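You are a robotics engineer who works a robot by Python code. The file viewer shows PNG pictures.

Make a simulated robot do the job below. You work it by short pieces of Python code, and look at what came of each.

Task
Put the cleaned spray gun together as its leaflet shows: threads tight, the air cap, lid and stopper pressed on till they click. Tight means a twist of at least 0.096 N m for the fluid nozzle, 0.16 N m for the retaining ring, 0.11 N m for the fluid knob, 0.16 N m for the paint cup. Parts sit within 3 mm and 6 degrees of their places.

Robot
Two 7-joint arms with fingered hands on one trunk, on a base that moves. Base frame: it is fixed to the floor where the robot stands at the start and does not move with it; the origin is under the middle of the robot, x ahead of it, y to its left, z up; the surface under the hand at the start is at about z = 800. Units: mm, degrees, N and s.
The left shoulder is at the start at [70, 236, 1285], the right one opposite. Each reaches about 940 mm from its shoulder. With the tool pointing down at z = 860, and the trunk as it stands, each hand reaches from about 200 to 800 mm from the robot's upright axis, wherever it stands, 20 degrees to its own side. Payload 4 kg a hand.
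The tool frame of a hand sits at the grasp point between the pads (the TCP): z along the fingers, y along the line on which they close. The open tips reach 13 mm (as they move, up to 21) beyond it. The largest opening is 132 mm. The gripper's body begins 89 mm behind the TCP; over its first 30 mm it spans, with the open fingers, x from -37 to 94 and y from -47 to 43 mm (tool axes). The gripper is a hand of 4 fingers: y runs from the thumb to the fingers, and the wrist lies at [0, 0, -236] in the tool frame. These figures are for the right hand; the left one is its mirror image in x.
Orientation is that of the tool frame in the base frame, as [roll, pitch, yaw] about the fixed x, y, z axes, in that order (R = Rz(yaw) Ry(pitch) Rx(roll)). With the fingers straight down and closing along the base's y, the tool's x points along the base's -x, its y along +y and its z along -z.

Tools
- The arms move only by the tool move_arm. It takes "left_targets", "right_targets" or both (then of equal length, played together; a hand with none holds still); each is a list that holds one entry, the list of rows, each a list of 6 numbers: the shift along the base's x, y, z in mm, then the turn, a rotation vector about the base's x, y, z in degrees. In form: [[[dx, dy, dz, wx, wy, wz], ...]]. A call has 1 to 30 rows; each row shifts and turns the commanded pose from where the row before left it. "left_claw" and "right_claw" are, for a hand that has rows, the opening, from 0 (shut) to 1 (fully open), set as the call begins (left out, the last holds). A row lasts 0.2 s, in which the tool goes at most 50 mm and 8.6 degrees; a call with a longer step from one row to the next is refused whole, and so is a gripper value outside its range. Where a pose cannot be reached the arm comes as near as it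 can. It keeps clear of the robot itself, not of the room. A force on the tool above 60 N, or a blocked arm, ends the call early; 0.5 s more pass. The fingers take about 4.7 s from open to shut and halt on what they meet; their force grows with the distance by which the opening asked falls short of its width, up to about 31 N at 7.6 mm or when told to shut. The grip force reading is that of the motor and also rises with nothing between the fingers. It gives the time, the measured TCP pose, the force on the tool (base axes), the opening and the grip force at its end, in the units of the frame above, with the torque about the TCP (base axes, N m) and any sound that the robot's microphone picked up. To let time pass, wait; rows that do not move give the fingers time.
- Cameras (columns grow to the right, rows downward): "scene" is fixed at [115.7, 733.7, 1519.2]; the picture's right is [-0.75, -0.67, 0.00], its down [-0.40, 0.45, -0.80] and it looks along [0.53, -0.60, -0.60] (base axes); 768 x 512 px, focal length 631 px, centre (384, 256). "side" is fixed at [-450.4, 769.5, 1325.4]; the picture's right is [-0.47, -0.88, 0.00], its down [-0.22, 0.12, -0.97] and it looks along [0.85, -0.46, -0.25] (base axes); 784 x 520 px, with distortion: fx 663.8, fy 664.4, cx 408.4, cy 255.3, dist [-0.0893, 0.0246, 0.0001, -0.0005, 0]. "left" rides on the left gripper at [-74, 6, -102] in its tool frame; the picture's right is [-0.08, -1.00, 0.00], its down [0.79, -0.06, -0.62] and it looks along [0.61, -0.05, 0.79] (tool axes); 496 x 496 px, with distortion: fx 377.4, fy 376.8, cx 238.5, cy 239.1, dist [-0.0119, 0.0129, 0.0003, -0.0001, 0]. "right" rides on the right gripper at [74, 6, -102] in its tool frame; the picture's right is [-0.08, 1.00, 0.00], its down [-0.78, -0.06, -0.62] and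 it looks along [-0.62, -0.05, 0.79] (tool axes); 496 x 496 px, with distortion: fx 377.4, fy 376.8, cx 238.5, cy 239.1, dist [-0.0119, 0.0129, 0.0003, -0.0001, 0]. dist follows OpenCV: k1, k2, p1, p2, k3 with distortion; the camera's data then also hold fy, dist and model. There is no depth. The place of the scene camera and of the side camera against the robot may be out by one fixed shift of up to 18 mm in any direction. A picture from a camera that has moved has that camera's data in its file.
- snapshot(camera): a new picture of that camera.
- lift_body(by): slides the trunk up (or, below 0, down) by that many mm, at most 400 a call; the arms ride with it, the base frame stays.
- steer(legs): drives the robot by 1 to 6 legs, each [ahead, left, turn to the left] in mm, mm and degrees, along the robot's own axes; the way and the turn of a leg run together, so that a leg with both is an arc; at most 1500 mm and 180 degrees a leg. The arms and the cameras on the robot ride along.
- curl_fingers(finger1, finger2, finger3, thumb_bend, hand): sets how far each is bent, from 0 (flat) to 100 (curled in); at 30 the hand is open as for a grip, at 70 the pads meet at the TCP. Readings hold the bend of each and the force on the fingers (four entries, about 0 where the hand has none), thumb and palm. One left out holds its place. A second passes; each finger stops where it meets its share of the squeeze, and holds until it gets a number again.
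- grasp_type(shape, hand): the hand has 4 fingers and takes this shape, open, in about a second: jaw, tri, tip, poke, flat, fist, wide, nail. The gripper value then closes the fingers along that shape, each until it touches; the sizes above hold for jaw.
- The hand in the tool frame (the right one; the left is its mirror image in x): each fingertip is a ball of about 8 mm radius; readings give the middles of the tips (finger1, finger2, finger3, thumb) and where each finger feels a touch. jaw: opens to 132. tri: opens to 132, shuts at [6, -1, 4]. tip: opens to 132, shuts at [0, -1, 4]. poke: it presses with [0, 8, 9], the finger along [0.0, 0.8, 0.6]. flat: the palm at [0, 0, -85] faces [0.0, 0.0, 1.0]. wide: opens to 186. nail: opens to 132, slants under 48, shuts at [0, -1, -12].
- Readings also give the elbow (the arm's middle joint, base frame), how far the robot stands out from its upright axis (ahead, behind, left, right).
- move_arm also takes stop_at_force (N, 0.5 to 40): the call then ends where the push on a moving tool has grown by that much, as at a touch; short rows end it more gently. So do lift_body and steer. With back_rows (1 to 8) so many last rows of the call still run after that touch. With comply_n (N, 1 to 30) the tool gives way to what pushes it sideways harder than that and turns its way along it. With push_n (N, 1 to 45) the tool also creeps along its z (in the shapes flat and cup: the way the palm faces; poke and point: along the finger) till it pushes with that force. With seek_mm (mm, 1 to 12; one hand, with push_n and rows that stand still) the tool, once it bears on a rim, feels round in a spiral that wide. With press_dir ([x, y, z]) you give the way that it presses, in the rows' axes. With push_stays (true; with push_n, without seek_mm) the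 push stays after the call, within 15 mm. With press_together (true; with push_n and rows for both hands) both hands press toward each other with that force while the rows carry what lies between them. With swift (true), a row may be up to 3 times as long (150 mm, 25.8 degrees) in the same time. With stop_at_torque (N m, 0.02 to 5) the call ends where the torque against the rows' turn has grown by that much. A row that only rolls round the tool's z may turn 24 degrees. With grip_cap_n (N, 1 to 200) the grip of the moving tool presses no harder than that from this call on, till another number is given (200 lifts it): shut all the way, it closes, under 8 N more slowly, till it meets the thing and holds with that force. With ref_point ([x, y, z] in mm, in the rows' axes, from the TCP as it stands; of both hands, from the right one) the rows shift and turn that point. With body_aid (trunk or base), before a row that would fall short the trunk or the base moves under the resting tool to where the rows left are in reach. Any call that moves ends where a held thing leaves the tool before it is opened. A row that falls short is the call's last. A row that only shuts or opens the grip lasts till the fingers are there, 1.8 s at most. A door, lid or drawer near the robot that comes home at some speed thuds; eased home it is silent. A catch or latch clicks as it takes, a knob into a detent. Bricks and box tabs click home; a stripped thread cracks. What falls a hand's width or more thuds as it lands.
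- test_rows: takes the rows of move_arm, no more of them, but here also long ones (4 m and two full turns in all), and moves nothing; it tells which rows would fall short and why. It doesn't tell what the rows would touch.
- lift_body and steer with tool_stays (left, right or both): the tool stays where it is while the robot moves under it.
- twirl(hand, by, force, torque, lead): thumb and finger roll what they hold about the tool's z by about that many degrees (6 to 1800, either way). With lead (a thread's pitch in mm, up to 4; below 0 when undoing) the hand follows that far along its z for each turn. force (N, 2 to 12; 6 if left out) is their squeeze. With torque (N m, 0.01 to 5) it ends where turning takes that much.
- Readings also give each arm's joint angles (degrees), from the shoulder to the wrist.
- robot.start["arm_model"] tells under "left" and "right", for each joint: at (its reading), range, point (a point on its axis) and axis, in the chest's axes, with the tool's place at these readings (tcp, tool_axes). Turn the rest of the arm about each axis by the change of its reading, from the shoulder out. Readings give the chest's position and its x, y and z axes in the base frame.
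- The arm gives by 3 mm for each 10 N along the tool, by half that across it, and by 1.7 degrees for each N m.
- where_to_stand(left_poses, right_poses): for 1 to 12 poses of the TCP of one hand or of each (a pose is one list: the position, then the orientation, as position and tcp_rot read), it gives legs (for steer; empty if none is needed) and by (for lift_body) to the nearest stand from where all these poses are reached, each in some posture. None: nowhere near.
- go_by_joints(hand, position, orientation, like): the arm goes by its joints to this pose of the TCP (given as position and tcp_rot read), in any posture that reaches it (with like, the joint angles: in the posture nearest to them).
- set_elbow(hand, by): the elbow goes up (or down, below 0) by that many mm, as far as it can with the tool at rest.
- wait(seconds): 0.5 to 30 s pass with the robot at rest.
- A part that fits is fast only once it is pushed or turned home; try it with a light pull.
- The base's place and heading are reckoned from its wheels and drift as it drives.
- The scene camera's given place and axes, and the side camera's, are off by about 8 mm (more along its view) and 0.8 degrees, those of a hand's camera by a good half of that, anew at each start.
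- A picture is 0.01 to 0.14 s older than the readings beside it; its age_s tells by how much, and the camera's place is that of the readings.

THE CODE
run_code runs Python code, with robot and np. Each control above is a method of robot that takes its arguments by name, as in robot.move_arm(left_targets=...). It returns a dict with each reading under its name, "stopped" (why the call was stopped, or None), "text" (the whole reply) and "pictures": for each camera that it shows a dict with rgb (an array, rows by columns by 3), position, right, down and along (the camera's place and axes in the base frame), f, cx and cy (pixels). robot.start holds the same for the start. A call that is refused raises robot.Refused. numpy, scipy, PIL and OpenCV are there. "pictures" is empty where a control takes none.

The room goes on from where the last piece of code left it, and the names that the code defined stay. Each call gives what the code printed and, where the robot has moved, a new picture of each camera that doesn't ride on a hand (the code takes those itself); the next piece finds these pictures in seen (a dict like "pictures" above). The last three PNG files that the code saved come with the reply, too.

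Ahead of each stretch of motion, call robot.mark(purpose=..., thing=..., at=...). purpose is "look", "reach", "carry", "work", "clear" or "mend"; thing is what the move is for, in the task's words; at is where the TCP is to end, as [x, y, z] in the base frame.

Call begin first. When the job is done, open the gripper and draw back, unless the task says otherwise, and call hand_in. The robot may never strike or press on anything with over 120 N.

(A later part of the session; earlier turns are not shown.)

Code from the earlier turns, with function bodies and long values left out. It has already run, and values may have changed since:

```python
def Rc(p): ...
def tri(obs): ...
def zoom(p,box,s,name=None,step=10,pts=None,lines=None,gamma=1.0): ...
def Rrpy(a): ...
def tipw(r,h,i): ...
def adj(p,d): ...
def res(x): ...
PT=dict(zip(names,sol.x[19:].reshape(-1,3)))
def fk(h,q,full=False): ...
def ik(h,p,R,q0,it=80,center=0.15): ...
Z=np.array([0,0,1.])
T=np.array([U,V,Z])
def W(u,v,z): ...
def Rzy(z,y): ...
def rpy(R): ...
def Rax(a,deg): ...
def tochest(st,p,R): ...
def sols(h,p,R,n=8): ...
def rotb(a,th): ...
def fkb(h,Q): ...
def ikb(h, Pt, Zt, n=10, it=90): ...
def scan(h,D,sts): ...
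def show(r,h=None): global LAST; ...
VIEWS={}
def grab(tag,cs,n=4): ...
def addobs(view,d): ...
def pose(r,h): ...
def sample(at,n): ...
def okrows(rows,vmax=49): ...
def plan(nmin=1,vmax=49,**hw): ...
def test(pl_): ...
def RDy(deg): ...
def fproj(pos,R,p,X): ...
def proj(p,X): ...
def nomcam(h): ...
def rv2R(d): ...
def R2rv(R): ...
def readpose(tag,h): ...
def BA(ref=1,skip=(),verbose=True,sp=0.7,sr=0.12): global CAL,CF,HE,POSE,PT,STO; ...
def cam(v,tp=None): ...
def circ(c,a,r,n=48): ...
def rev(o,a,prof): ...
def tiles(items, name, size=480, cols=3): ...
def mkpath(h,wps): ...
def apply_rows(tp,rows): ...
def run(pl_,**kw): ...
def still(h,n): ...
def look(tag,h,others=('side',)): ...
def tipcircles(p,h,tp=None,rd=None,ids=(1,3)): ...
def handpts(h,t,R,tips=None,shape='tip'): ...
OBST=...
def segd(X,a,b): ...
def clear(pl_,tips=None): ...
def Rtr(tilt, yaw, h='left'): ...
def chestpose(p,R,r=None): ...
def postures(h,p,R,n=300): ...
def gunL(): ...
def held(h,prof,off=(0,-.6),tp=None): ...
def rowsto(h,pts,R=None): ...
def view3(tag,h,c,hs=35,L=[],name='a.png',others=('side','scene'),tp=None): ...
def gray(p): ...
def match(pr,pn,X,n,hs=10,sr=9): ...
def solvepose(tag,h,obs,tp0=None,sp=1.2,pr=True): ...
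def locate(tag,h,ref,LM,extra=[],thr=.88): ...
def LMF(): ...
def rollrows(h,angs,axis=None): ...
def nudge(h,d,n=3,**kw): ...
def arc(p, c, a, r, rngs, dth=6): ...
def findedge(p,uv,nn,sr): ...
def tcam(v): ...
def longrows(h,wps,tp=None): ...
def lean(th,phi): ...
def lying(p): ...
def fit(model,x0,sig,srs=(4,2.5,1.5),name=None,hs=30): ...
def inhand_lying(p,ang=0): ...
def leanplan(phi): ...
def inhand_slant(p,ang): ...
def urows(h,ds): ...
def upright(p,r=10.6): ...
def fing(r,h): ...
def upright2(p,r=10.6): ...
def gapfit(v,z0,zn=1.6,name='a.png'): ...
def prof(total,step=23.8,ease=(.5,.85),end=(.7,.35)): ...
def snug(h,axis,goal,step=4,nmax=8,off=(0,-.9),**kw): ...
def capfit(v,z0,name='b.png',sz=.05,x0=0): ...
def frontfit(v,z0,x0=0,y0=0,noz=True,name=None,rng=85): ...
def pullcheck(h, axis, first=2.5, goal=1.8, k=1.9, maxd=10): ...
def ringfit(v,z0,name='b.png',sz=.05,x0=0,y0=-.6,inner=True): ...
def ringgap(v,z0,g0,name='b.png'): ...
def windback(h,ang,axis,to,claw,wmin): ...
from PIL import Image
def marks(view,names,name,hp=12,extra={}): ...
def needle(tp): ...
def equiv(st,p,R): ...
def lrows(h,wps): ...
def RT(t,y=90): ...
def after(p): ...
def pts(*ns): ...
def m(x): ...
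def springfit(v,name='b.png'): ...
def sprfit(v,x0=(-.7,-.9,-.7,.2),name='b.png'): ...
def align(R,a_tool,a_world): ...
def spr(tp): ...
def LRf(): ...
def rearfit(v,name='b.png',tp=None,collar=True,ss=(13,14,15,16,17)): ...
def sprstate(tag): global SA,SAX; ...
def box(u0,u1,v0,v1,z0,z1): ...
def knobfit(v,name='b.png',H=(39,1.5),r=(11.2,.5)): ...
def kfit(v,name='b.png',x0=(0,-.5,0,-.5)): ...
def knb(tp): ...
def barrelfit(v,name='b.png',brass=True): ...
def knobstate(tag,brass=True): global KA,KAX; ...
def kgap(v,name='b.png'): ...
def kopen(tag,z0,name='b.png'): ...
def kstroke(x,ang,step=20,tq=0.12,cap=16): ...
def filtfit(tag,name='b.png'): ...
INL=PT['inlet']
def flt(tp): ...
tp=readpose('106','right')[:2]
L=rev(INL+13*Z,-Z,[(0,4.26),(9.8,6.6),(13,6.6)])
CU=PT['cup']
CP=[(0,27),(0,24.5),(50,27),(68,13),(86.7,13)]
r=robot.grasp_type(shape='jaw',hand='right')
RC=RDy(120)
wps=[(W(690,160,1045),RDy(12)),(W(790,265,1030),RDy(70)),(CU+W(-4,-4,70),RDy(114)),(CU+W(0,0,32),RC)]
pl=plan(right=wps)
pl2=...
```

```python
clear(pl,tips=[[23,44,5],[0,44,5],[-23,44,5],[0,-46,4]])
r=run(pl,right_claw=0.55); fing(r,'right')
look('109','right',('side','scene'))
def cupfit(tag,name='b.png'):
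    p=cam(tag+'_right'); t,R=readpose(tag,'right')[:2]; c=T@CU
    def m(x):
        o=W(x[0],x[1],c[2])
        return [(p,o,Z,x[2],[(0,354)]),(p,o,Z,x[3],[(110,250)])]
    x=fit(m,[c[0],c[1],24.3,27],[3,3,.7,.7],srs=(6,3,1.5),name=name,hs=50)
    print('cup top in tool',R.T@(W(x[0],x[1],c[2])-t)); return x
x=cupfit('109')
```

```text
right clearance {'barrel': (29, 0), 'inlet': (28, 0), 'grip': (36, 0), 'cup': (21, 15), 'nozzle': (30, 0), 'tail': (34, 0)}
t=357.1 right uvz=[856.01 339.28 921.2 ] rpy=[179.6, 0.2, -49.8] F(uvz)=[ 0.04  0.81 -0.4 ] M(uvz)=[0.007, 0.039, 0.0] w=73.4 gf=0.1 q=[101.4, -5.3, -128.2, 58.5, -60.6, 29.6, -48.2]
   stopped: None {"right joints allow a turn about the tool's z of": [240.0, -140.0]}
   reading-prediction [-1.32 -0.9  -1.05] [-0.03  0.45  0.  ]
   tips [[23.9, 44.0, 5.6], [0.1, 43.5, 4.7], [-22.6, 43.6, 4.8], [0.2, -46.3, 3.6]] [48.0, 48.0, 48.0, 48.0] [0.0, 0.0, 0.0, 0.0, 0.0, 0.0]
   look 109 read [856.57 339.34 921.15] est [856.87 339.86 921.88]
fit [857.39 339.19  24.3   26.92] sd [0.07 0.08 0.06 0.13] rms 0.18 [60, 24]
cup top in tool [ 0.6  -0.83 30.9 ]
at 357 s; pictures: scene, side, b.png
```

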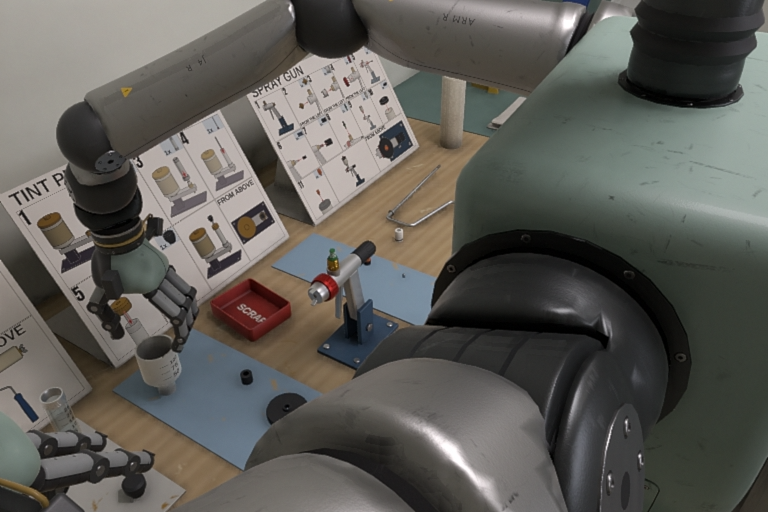

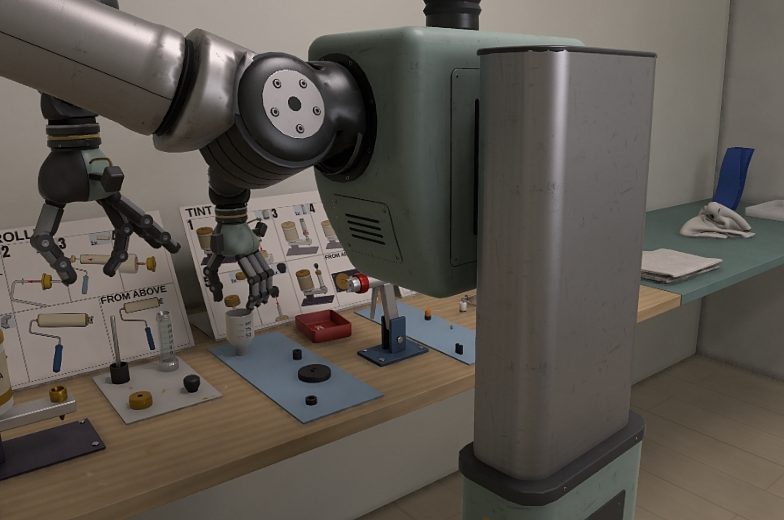

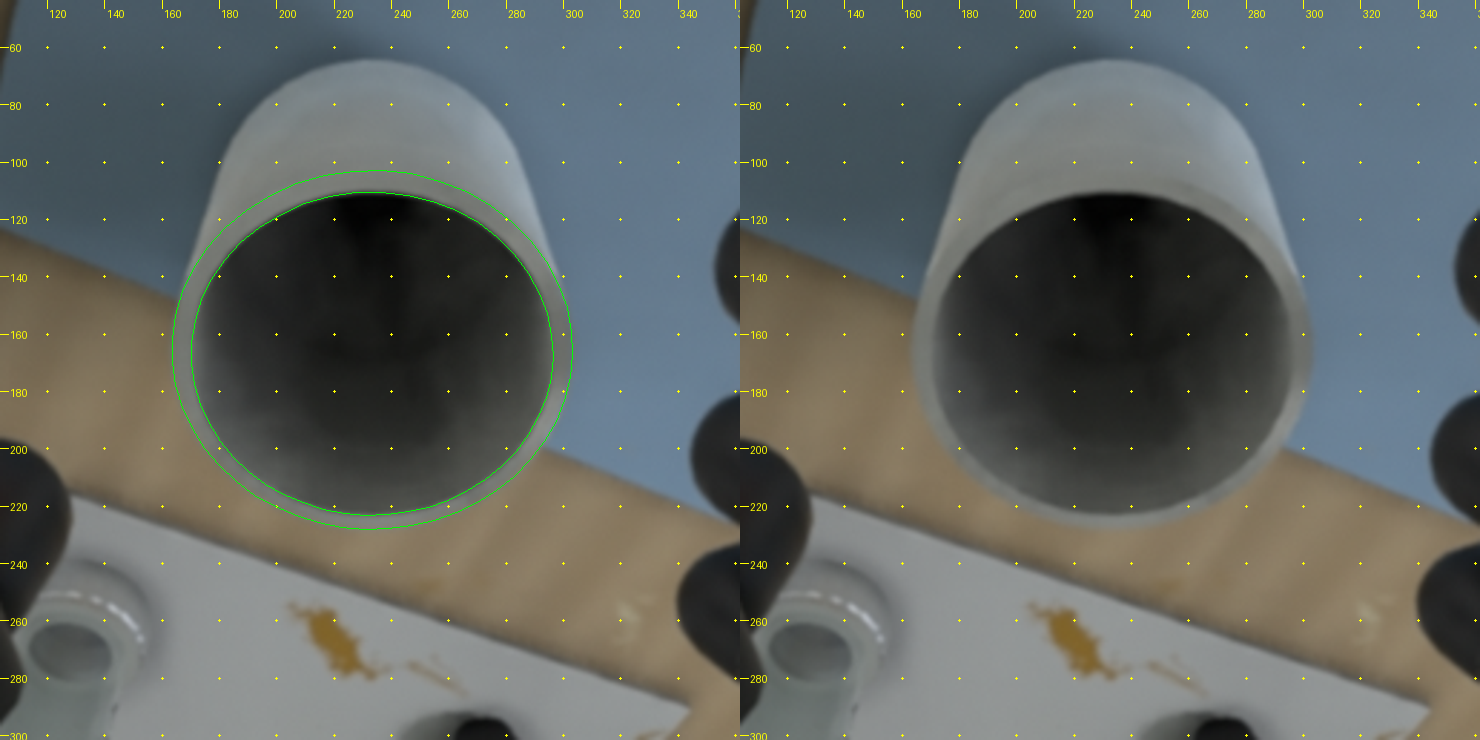

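```python
G=W(x[0],x[1],882)-RC@np.array([.3,-.9,0]); print(T@G)
r=run(plan(nmin=4,right=[(G,RC)]),right_claw=0.5)
look('110','right',('side','scene')); x=cupfit('110',None)
def cfit(v,x0,sig,name='b.png',srs=(8,4,1.5)):
    p=tcam(v)
    def m(x):
        o=np.array(x[:3]); ax=np.array([x[3],x[4],1.]); ax/=np.linalg.norm(ax)
        return [(p,o,ax,24.3,[(-60,60),(120,240)]),(p,o,ax,26.92,[(135,225)]),(p,o+x[5]*ax,ax,x[6],[(-50,50)])]
    return fit(m,x0,sig,srs=srs,name=name,hs=52)
t,R=readpose('110','right')[:2]; o=R.T@(W(x[0],x[1],890.3)-t); a=R.T@-Z
xc0=cfit('110_right',list(o)+[a[0],a[1],50,27],[2,2,.5,.001,.001,4,.5]); print(np.round(xc0,4))
```

```text
[856.46 339.   882.  ]
t=358.7 right uvz=[856.87 338.41 880.8 ] rpy=[-180.0, 0.0, -49.8] F(uvz)=[ 0.13 -0.43  0.2 ] M(uvz)=[-0.025, -0.026, 0.01] w=66.4 gf=0.0 q=[95.6, -5.6, -126.7, 54.7, -60.9, 25.2, -50.8]
   stopped: None {"right joints allow a turn about the tool's z of": [240.0, -140.0]}
   reading-prediction [ 0.41 -0.59 -1.2 ] [ 0. -0.  0.]
   look 110 read [857.11 338.24 880.39] est [856.5  338.94 881.88]
fit [857.09 339.12  24.43  27.01] sd [0.06 0.07 0.05 0.11] rms 0.19 [58, 22]
cup top in tool [-0.79 -0.44 -9.86]
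fit [ -0.44  -0.42 -10.28   0.     0.    50.02  26.99] sd [0.15 0.08 0.18 0.   0.   1.18 0.31] rms 0.13 [42, 15, 17]
[ -0.44  -0.42 -10.28   0.     0.    50.02  26.99]
at 359 s; pictures: scene, side, b.png
```

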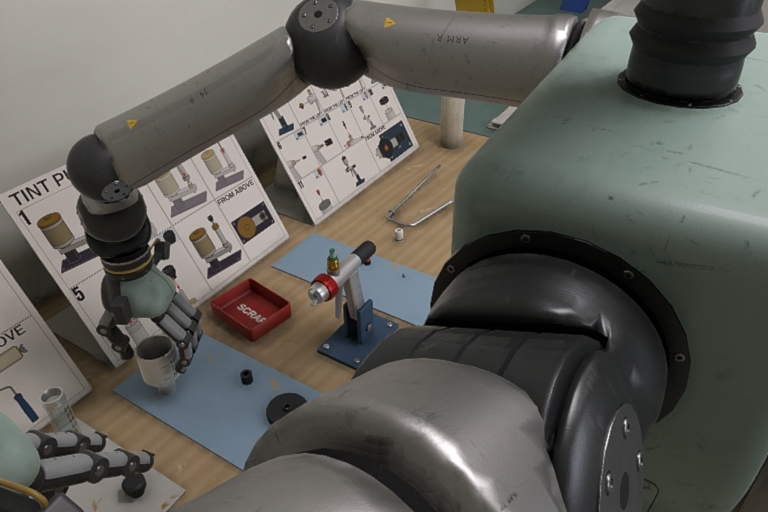

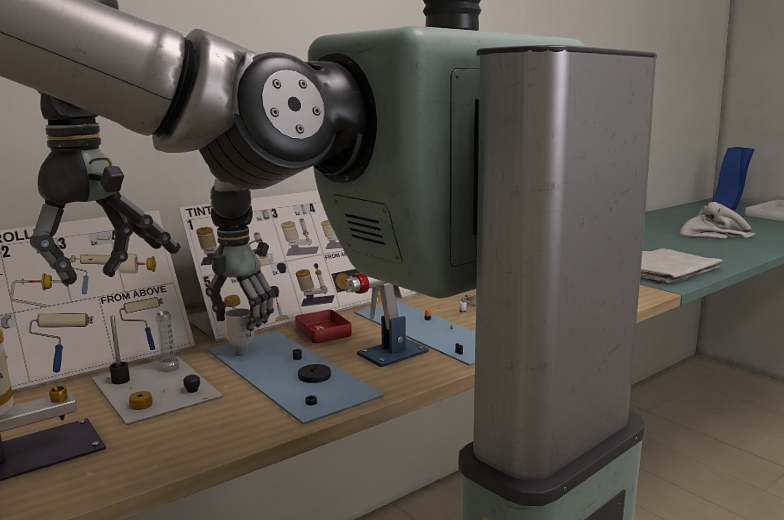

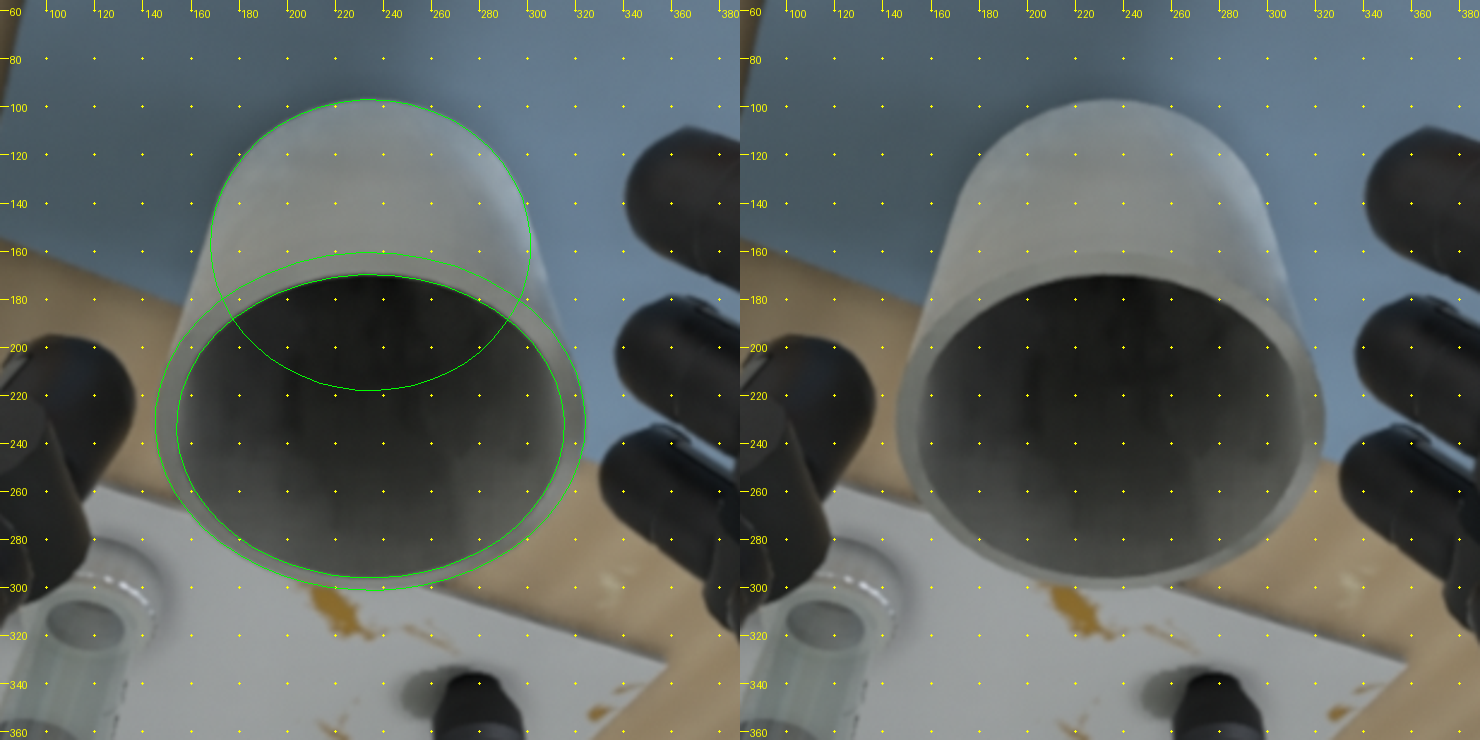

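```python
r=run(still('right',6),right_claw=0,grip_cap_n=10); fing(r,'right')
look('111','right',('side','scene'))
SIG=[3,3,1,.08,.08,.02,.02]
xc=cfit('111_right',xc0,SIG); print(xc[3:5]*57.3)
```

```text
t=361.9 right uvz=[856.71 338.64 880.5 ] rpy=[-180.0, 0.0, -49.8] F(uvz)=[-0.35 -0.24  0.1 ] M(uvz)=[0.005, 0.03, 0.02] w=42.7 gf=9.8 q=[95.6, -5.5, -126.7, 54.9, -60.9, 25.1, -50.8]
   stopped: None {'left_mean force': [0.1, 0.1, 0.14], 'right_mean force': [-0.03, -0.12, 0.06], 'right_touch': [[18.3, 15.7, 4.8], [-1.1, 26.0, 5.3], [-19.4, 18.3, 5.0], [-1.0, -28.6, 2.5]], "right joints allow a turn about the tool's z of": [240.0, -140.0]}
   reading-prediction [ 0.21 -0.3  -1.38] [ 0. -0.  0.]
   tips [[23.0, 20.7, 5.4], [-0.6, 31.4, 5.1], [-23.2, 21.7, 4.5], [0.0, -35.8, 2.4]] [62.0, 56.0, 62.0, 54.0] [2.7, 2.7, 3.3, 0.0, 9.0, 0.1]
   look 111 read [856.95 338.77 880.37] est [856.52 338.91 881.74]
fit [ -0.98  -1.45 -10.52   0.01  -0.    50.02  26.99] sd [0.11 0.09 0.16 0.   0.   0.02 0.02] rms 0.14 [42, 15, 16]
[ 0.31 -0.2 ]
at 362 s; pictures: scene, side, b.png
```

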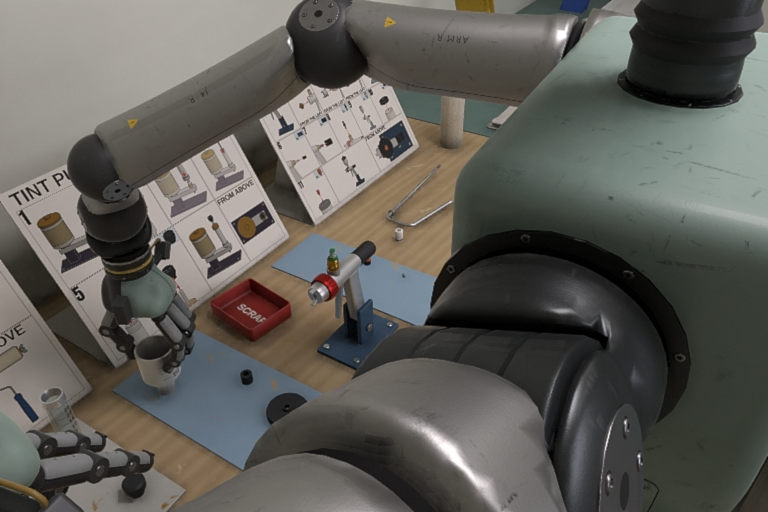

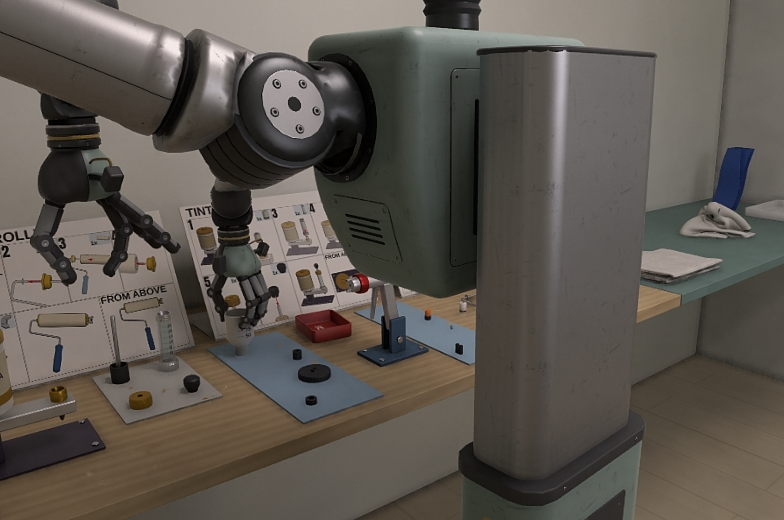

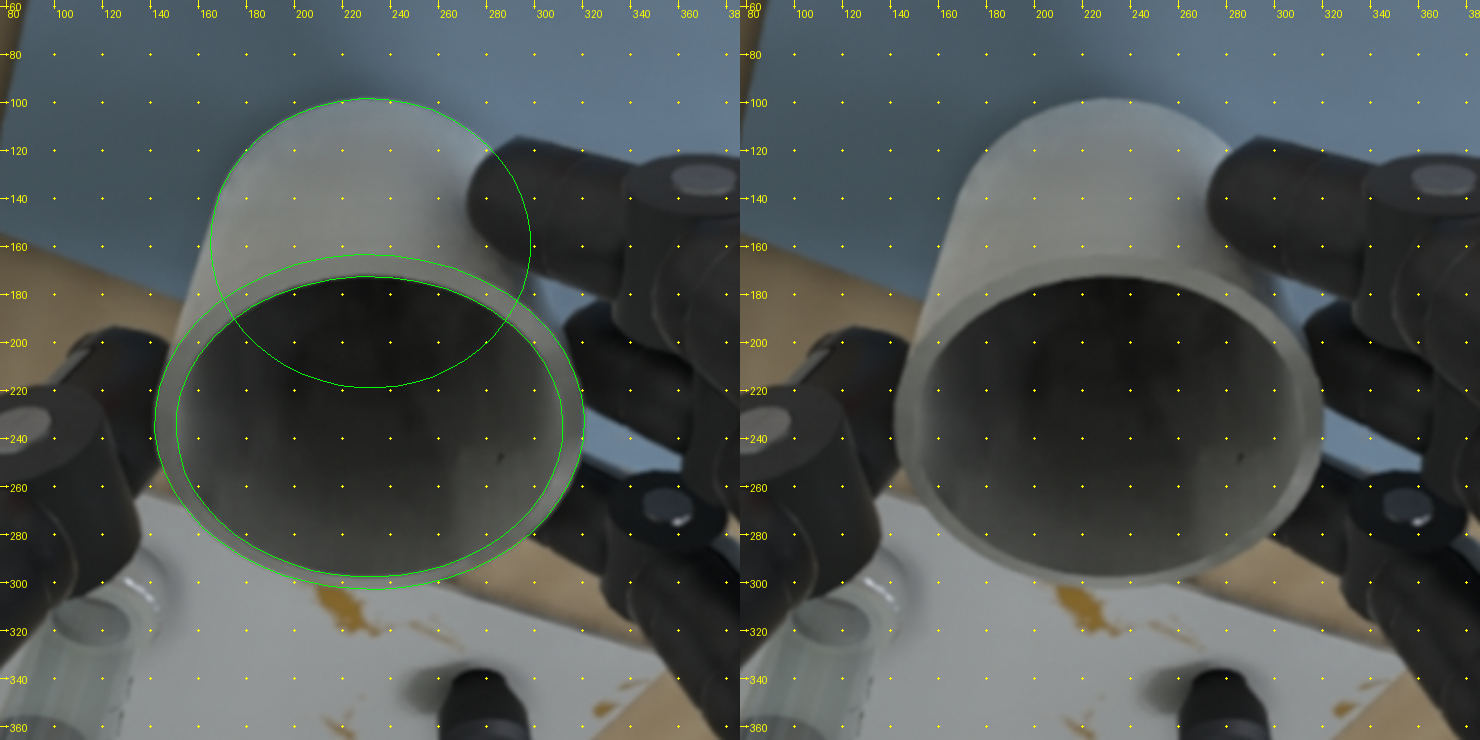

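```python
def cupgeo(xc):
    ax=np.array([xc[3],xc[4],1.]); ax/=np.linalg.norm(ax); return np.array(xc[:3])+86.7*ax,ax
CA,CAX=cupgeo(xc); print(CA); OBST.pop('cup',None)
BA(ref=2,verbose=False); INL=PT['inlet']; pts('inlet','lid','stopper'); print(T@POSE[('105','right')][0])
R1=RDy(236); P1=INL+22*Z-R1@CA; print(T@P1)
robot.mark(purpose='carry',thing='paint cup',at=list(map(float,P1-35*Z)))
pl=plan(right=[(W(855,338,930),RDy(124)),(W(810,285,1065),RDy(168)),(W(715,190,1115),RDy(220)),(P1+W(3,3,14),RDy(234)),(P1,R1)]); test(pl); clear(pl); clear(pl,tips=[[0,0,68]]*4)
r=run(pl); fing(r,'right')
look('112','right',('side','scene'))
xc=cfit('112_right',xc,SIG,None); CA,CAX=cupgeo(xc); print(CA,xc[3:5]*57.3)
tp=readpose('112','right')[:2]
def cupl(tp): return rev(tp[0]+tp[1]@CA,-tp[1]@CAX,[(0,12),(18,12),(36.7,27),(86.7,27)])
IL=rev(INL,Z,[(13,4.26),(0,7.8),(-17,7.8)])
view3('112','right',INL+25*Z,45,cupl(tp)+IL,'a.png',others=('scene',))
Image.fromarray(VIEWS['112_right']['rgb']).resize((992,992),Image.LANCZOS).save('b.png')
```

```text
[-0.51 -1.76 76.18]
{'inlet': [678.7, 149.9, 996.6], 'lid': [676.4, 278.7, 818.8], 'stopper': [780.4, -77.0, 825.3]}
[ 679.52  150.75 1032.69]
[ 680.45  149.35 1094.8 ]
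rows 16 every row is in reach
right fingertips at the last pose, as now bent (base frame): [[670.0, 280.0, 1090.0], [672.0, 254.0, 1090.0], [653.0, 237.0, 1090.0], [611.0, 281.0, 1092.0]]
right clearance {}
right clearance {'barrel': (43, 15), 'inlet': (6, 15), 'nozzle': (42, 15), 'table': (13, 0)}
t=365.6 right uvz=[ 680.56  147.41 1095.1 ] rpy=[-179.8, -0.1, 66.1] F(uvz)=[ 0.6  0.5 -0.3] M(uvz)=[0.019, 0.047, 0.05] w=42.7 gf=10.3 q=[139.6, 34.8, -128.1, 124.1, -62.5, 29.0, -148.9]
   stopped: None {'right_touch': [[18.8, 16.7, 4.9], [-1.3, 25.8, 5.2], [-18.9, 17.1, 5.6], [-0.7, -27.5, 3.3]], "right joints allow a turn about the tool's z of": [320.0, -20.0]}
   reading-prediction [ 0.11 -1.93  0.3 ] [ 0.19  0.11 -0.1 ]
   tips [[23.0, 20.7, 5.4], [-0.6, 31.4, 5.1], [-23.2, 21.7, 4.5], [0.0, -35.8, 2.4]] [62.0, 56.0, 62.0, 54.0] [2.8, 2.8, 3.3, 0.0, 9.2, 0.1]
   look 112 read [ 680.05  147.79 1095.93] est [ 680.49  148.67 1094.9 ]
fit [ -0.93  -1.4  -10.64   0.    -0.    50.02  26.99] sd [0.11 0.09 0.16 0.   0.   0.02 0.02] rms 0.15 [42, 16, 16]
[-0.52 -1.6  76.06] [ 0.27 -0.14]
at 366 s; pictures: scene, side, a.png, b.png
```

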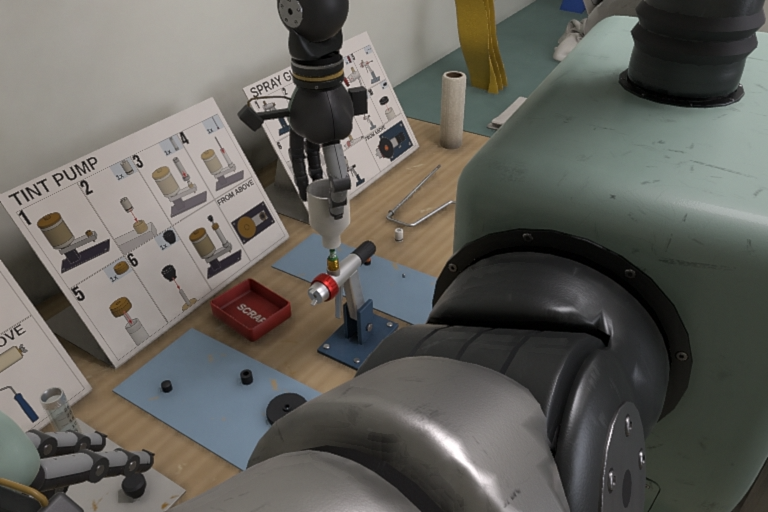

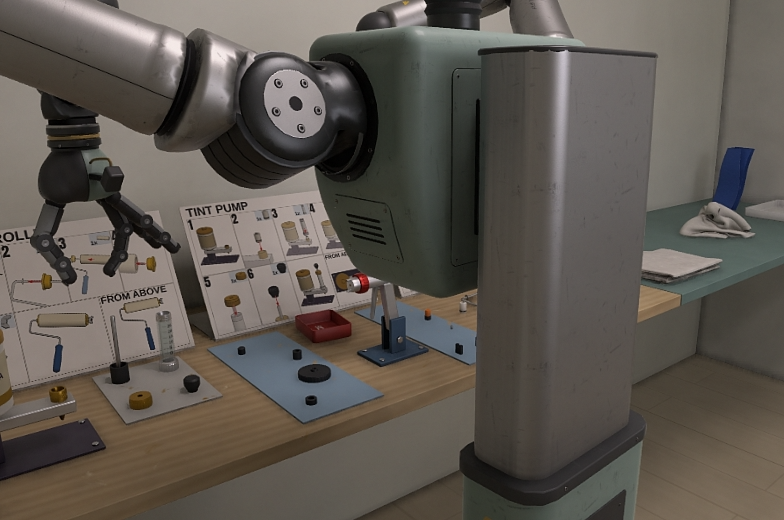

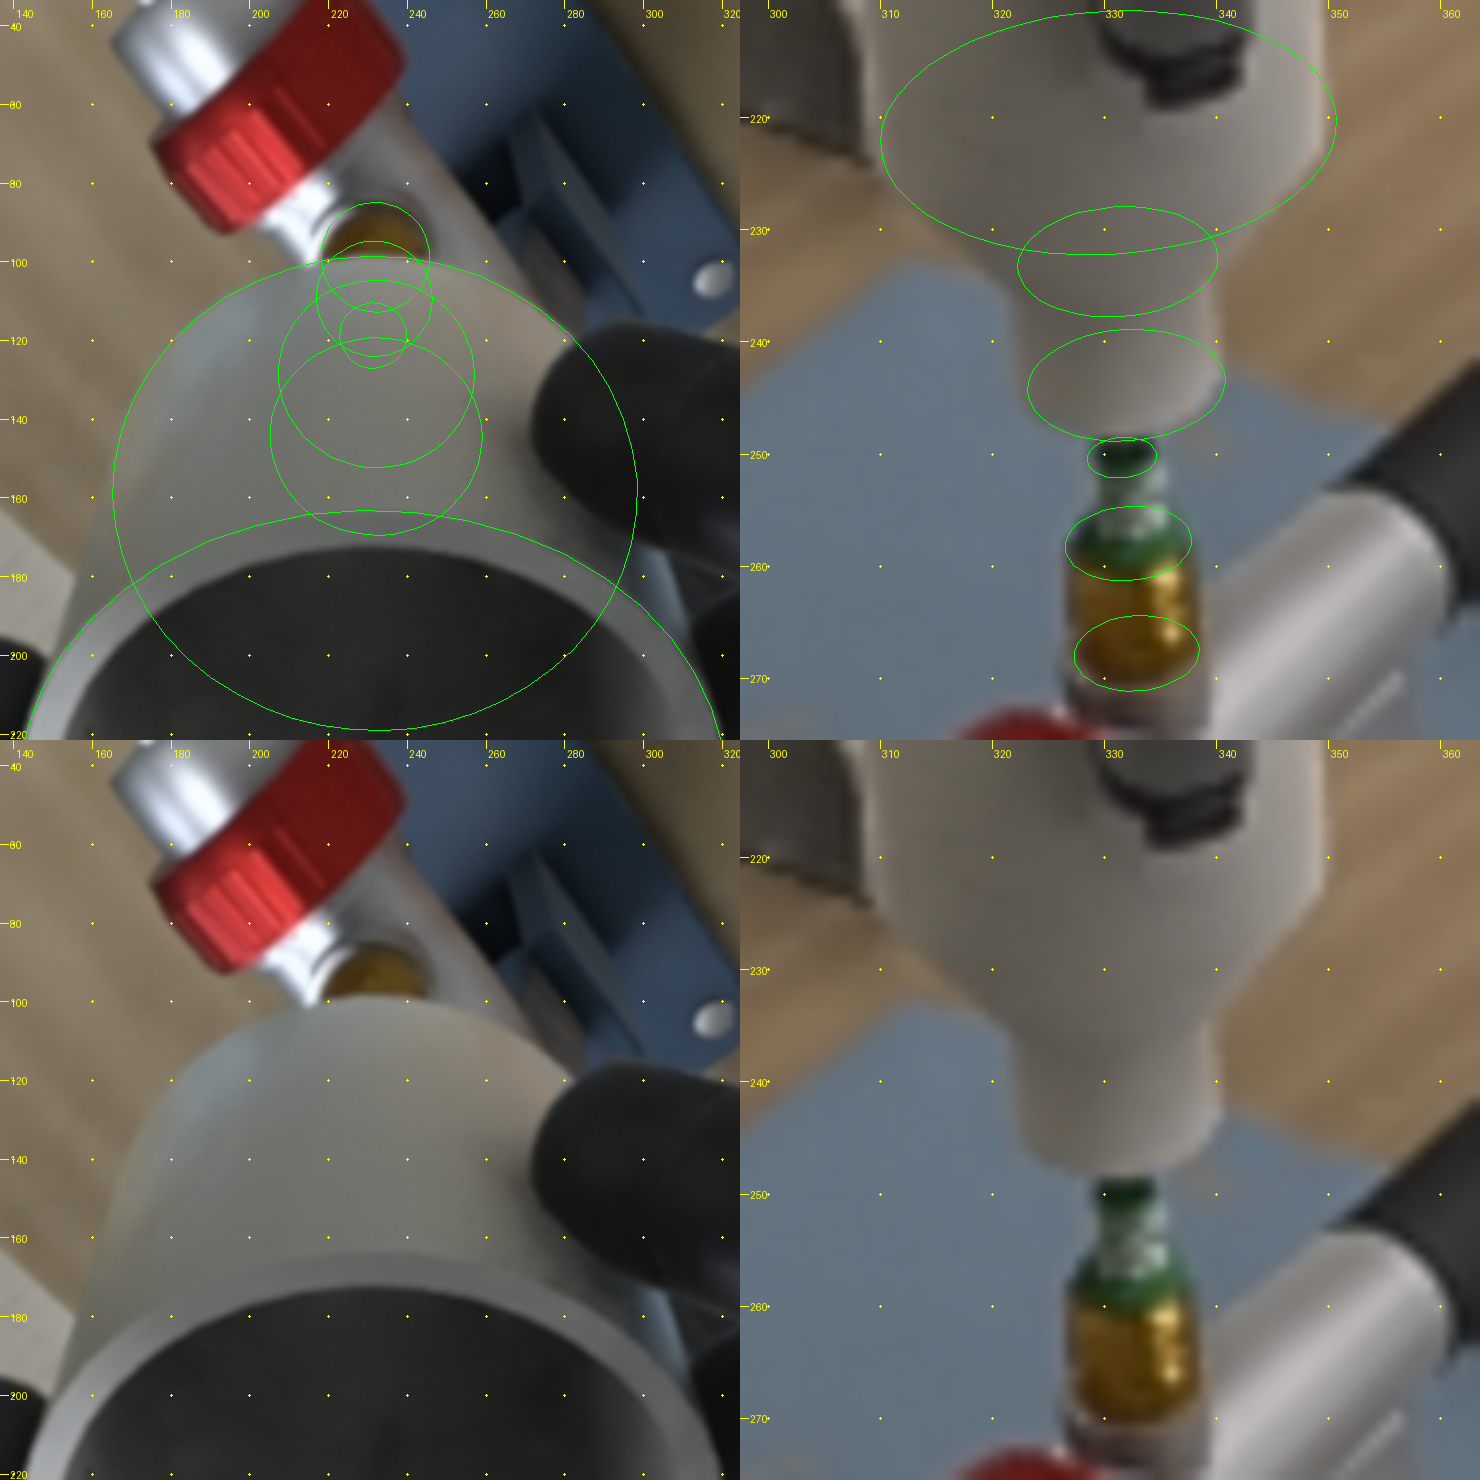

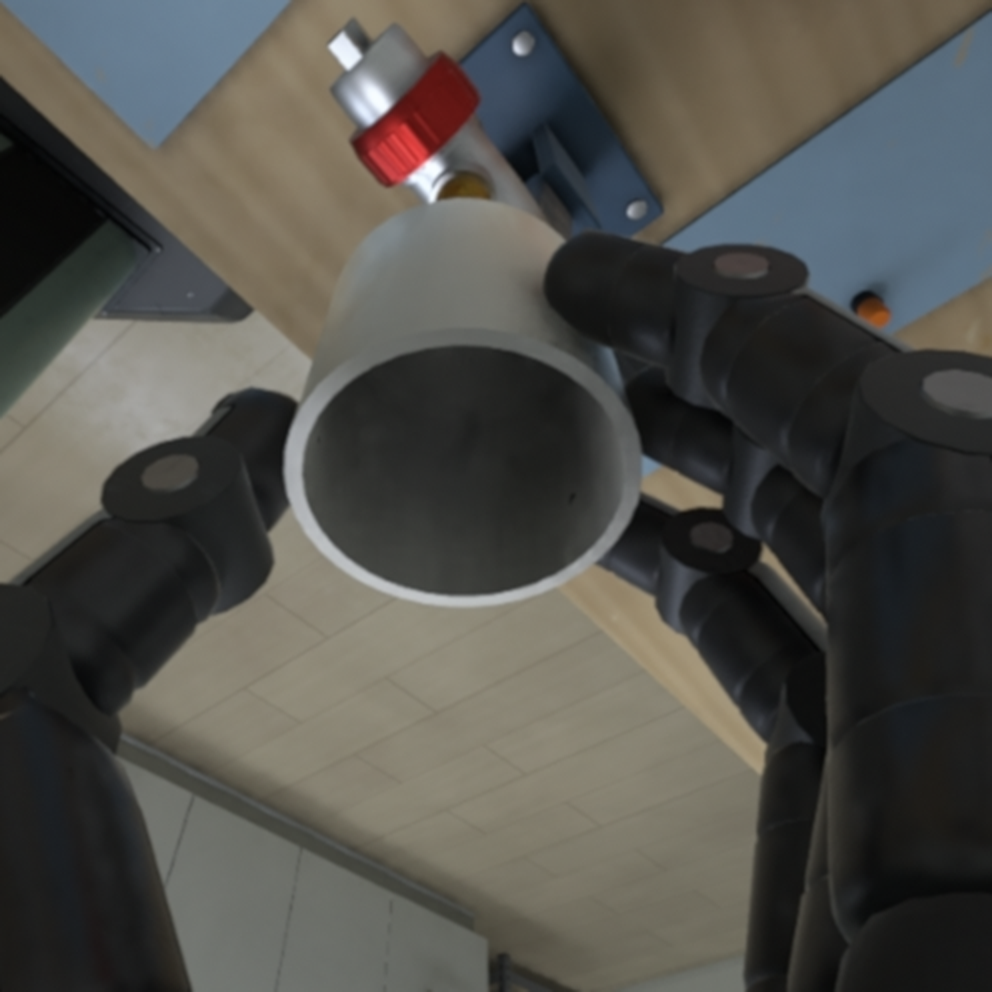

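```python
def neckstate(tag,name='a.png'):
    tp=readpose(tag,'right')[:2]; ps=cam(tag+'_scene'); ph=cam(tag+'_right'); i0=T@INL
    def m(x): return [(ph,W(x[0],x[1],i0[2]-16.5),Z,7.75,[(-60,60)])]
    xi=fit(m,i0[:2],[2,2],srs=(3,2,1.5))
    neck=tp[0]+tp[1]@CA; d=T@(W(xi[0],xi[1],i0[2])-neck); print('hand cam: inlet - neck',d)
    rt=np.array(ps['right']); rt=rt-Z*(rt@Z)
    def m2(x): return [(ps,neck+x[0]*rt+s*Z,Z,x[1],[(-90,-90),(90,90)]) for s in np.arange(1,15,1.)]+[(ps,neck+x[0]*rt+s*Z,Z,x[2],[(-90,-90),(90,90)]) for s in np.arange(39,50,1.)]
    xs=fit(m2,[0,12,27],[3,.5,.5],srs=(2.5,1.5))
    print('scene: inlet - neck along',T@rt,(INL-neck)@rt-xs[0]+SCB)
    view3(tag,'right',INL+10*Z,36,cupl(tp)[:3]+IL,name,others=('scene',)); return d
ps=cam('111_scene'); rt=np.array(ps['right'])
xs=fit(lambda x:[(ps,INL+x[0]*rt-s*Z,Z,x[1],[(-90,-90),(90,90)]) for s in np.arange(1,15,1.)],[0,7.8],[3,.5],srs=(2.5,1.5)); SCB=xs[0]
d=neckstate('112')
robot.mark(purpose='work',thing='paint cup',at=list(map(float,P1-38*Z)))
r=run(urows('right',[(0,0,-2.5),(0,0,-4.5),(0,0,-4.5),(0,0,-4),(0,0,-2.5)]),stop_at_force=3)
look('113','right',('scene',)); d=neckstate('113')
```

```text
fit [0.02 7.9 ] sd [0.32 0.27] rms 0.19 [2, 2, 2, 2, 1, 1, 1, 2, 2, 2, 2, 2, 1, 1]
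fit [679.27 149.51] sd [0.26 0.28] rms 0.4 [18]
hand cam: inlet - neck [  1.03   0.95 -23.26]
fit [-0.85 12.23 27.18] sd [0.22 0.25 0.27] rms 0.21 [2, 2, 2, 2, 2, 2, 2, 2, 2, 2, 2, 2, 2, 2, 2, 2, 2, 2, 2, 2, 2, 2, 2, 2, 2]
scene: inlet - neck along [-0.84 -0.54  0.  ] -0.24245794314965227
t=366.9 right uvz=[ 680.79  146.46 1077.3 ] rpy=[-179.8, 0.0, 66.0] F(uvz)=[-0.09  0.63 -0.5 ] M(uvz)=[0.0, 0.0, 0.0] w=42.7 gf=10.2 q=[137.3, 34.7, -128.8, 124.6, -61.5, 26.1, -148.3]
   stopped: None {'right_touch': [[18.6, 16.5, 5.0], [-1.1, 25.6, 5.5], [-18.7, 17.5, 3.9], [-1.1, -27.7, 2.7]], "right joints allow a turn about the tool's z of": [320.0, -20.0]}
   reading-prediction [ 0.31 -2.21  0.4 ] [ 0.01  0.11 -0.15]
   look 113 read [ 680.11  147.36 1077.63] est [ 680.52  148.45 1076.94]
fit [677.7  148.95] sd [0.38 0.34] rms 0.36 [12]
hand cam: inlet - neck [-0.62  0.91 -4.96]
fit [-0.36 12.31 27.11] sd [0.22 0.26 0.27] rms 0.22 [2, 2, 2, 2, 2, 2, 2, 2, 2, 2, 2, 2, 2, 2, 2, 2, 2, 2, 2, 2, 2, 2, 2, 2, 2]
scene: inlet - neck along [-0.84 -0.54  0.  ] -0.9499053512703215
at 367 s; pictures: scene, side, a.png
```

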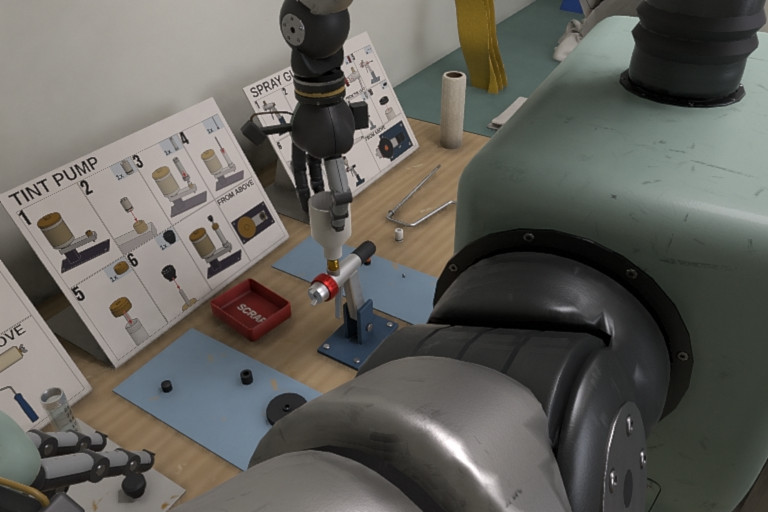

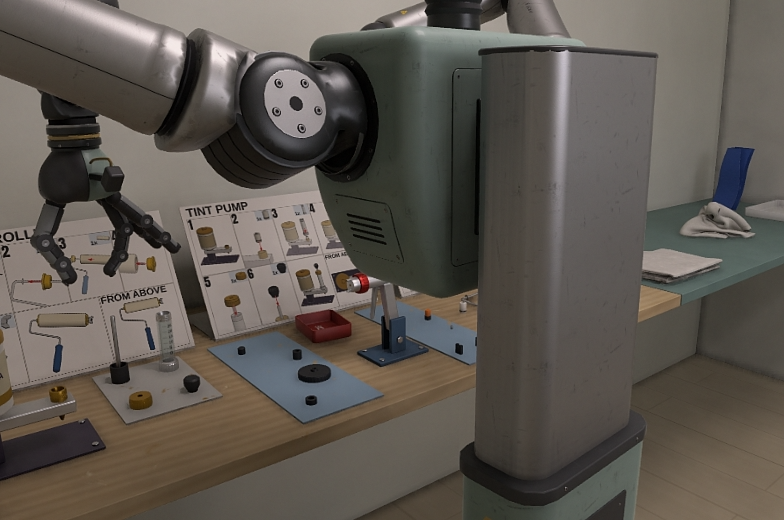

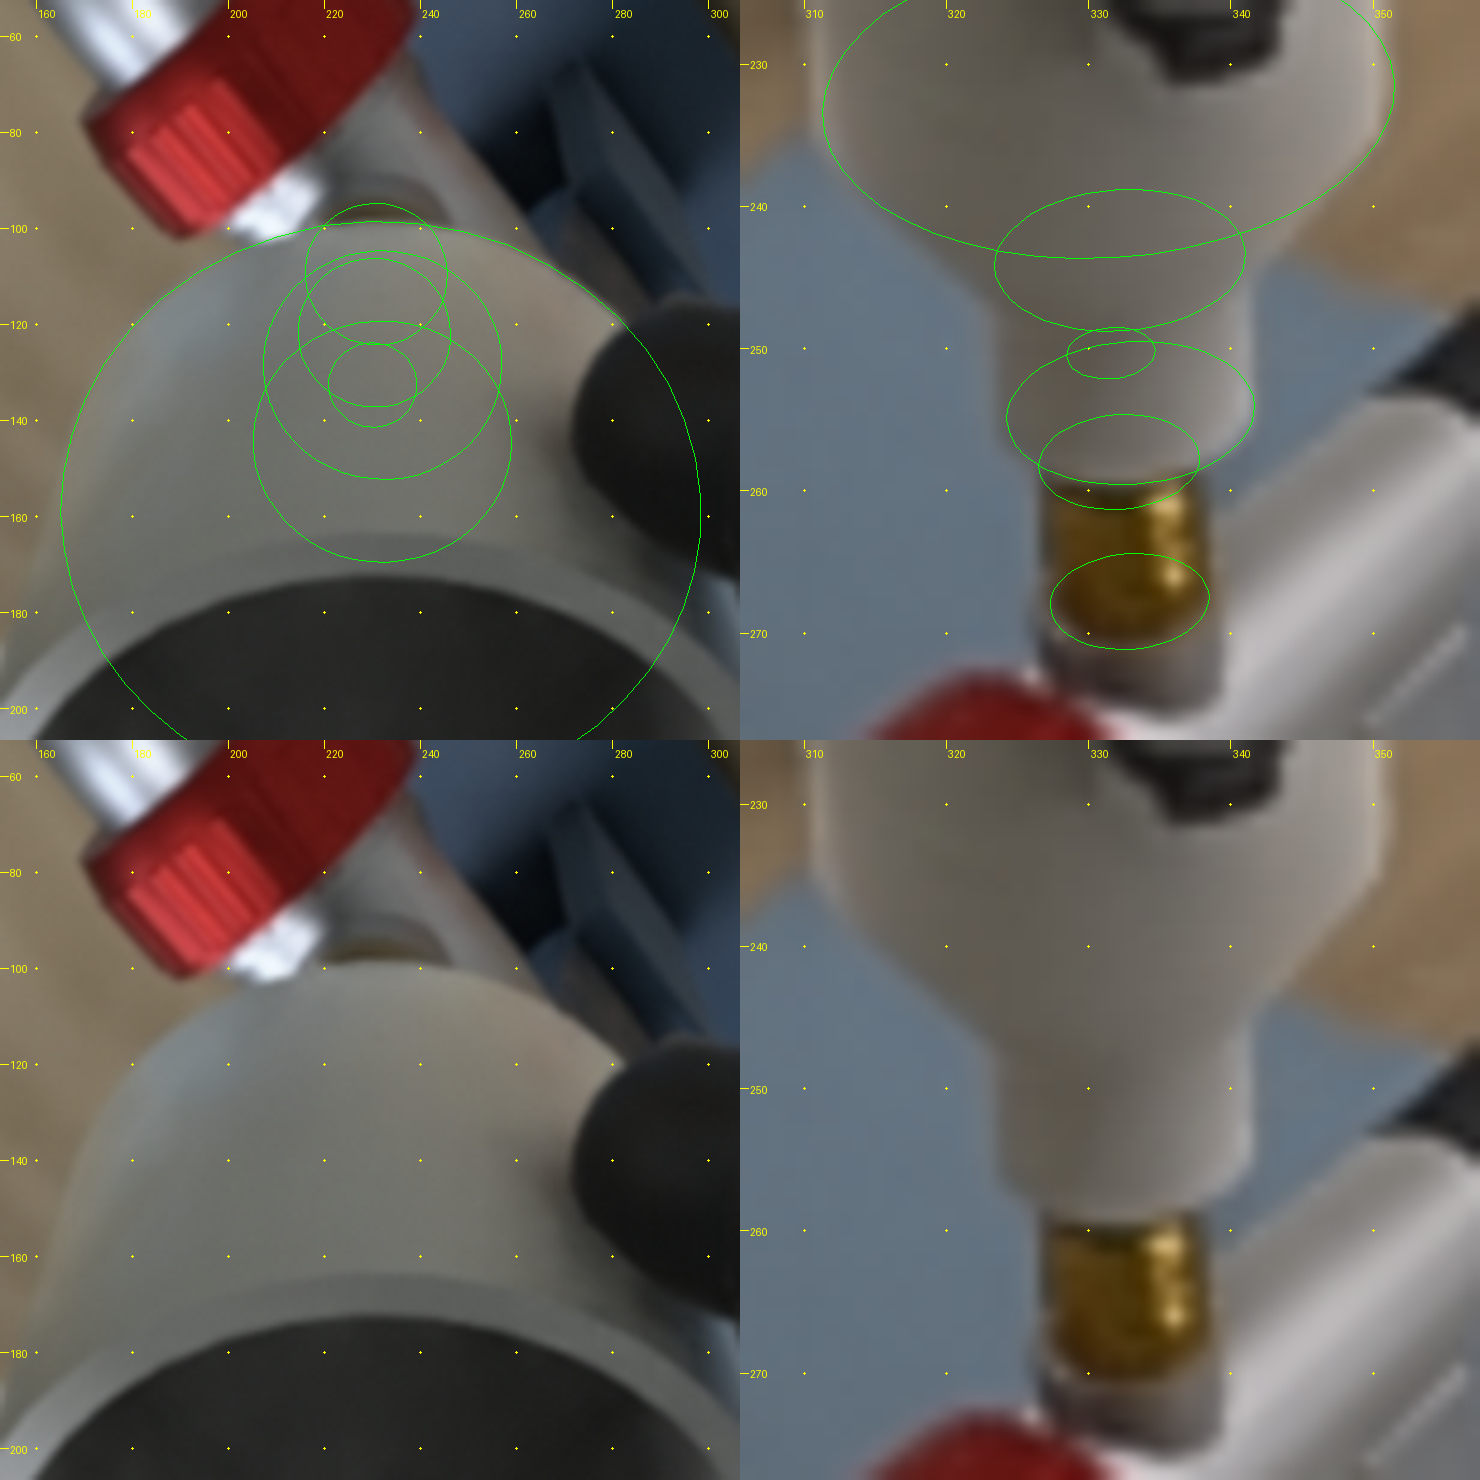

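```python
r=run(urows('right',[(.1,.7,-1),(0,.3,-1.3)]+[(0,0,-1.2)]*16),stop_at_force=3); fing(r,'right')
look('114','right',('scene',)); xc=cfit('114_right',xc,SIG,None); CA,CAX=cupgeo(xc); print(CA,xc[3:5]*57.3)
tp=readpose('114','right')[:2]; print('neck',T@(tp[0]+tp[1]@CA-INL))
view3('114','right',INL+10*Z,36,cupl(tp)[:3]+IL,'a.png',others=('scene',))
```

```text
t=369.7 right uvz=[ 681.07  149.66 1064.7 ] rpy=[-179.9, -0.1, 66.0] F(uvz)=[ 2.49  0.87 -0.7 ] M(uvz)=[-0.002, -0.01, 0.01] w=42.7 gf=10.1 q=[135.7, 34.5, -129.0, 125.0, -60.9, 24.2, -147.7]
   stopped: stopped in row 11 (right hand): the force on the tool changed by as much as was asked; the commanded pose now lies on the row's line, as far along as the tool got {'right_touch': [[18.9, 16.0, 5.8], [0.7, 25.5, 5.0], [-19.0, 16.5, 5.3], [-0.9, -27.5, 1.9]], "right joints allow a turn about the tool's z of": [320.0, -20.0], 'stopped in row 11 (right hand)': "the force on the tool changed by as much as was asked; the commanded pose now lies on the row's line, as far along as the tool got"}
   reading-prediction [0.45 0.21 9.26] [ 0.03 -0.08 -0.08]
   tips [[23.0, 20.7, 5.4], [-0.6, 31.4, 5.1], [-23.2, 21.7, 4.5], [0.0, -35.8, 2.4]] [62.0, 56.0, 62.0, 54.0] [3.4, 3.2, 3.4, 0.1, 9.1, 0.0]
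   look 114 read [ 680.46  150.47 1065.17] est [ 681.07  149.66 1064.7 ]
fit [ -0.63  -1.4  -10.61  -0.     0.    50.02  26.99] sd [0.11 0.09 0.16 0.   0.   0.02 0.02] rms 0.16 [42, 16, 16]
[-0.86 -1.13 76.09] [-0.15  0.18]
neck [ 0.35  0.64 -7.54]
at 370 s; pictures: scene, side, a.png
```

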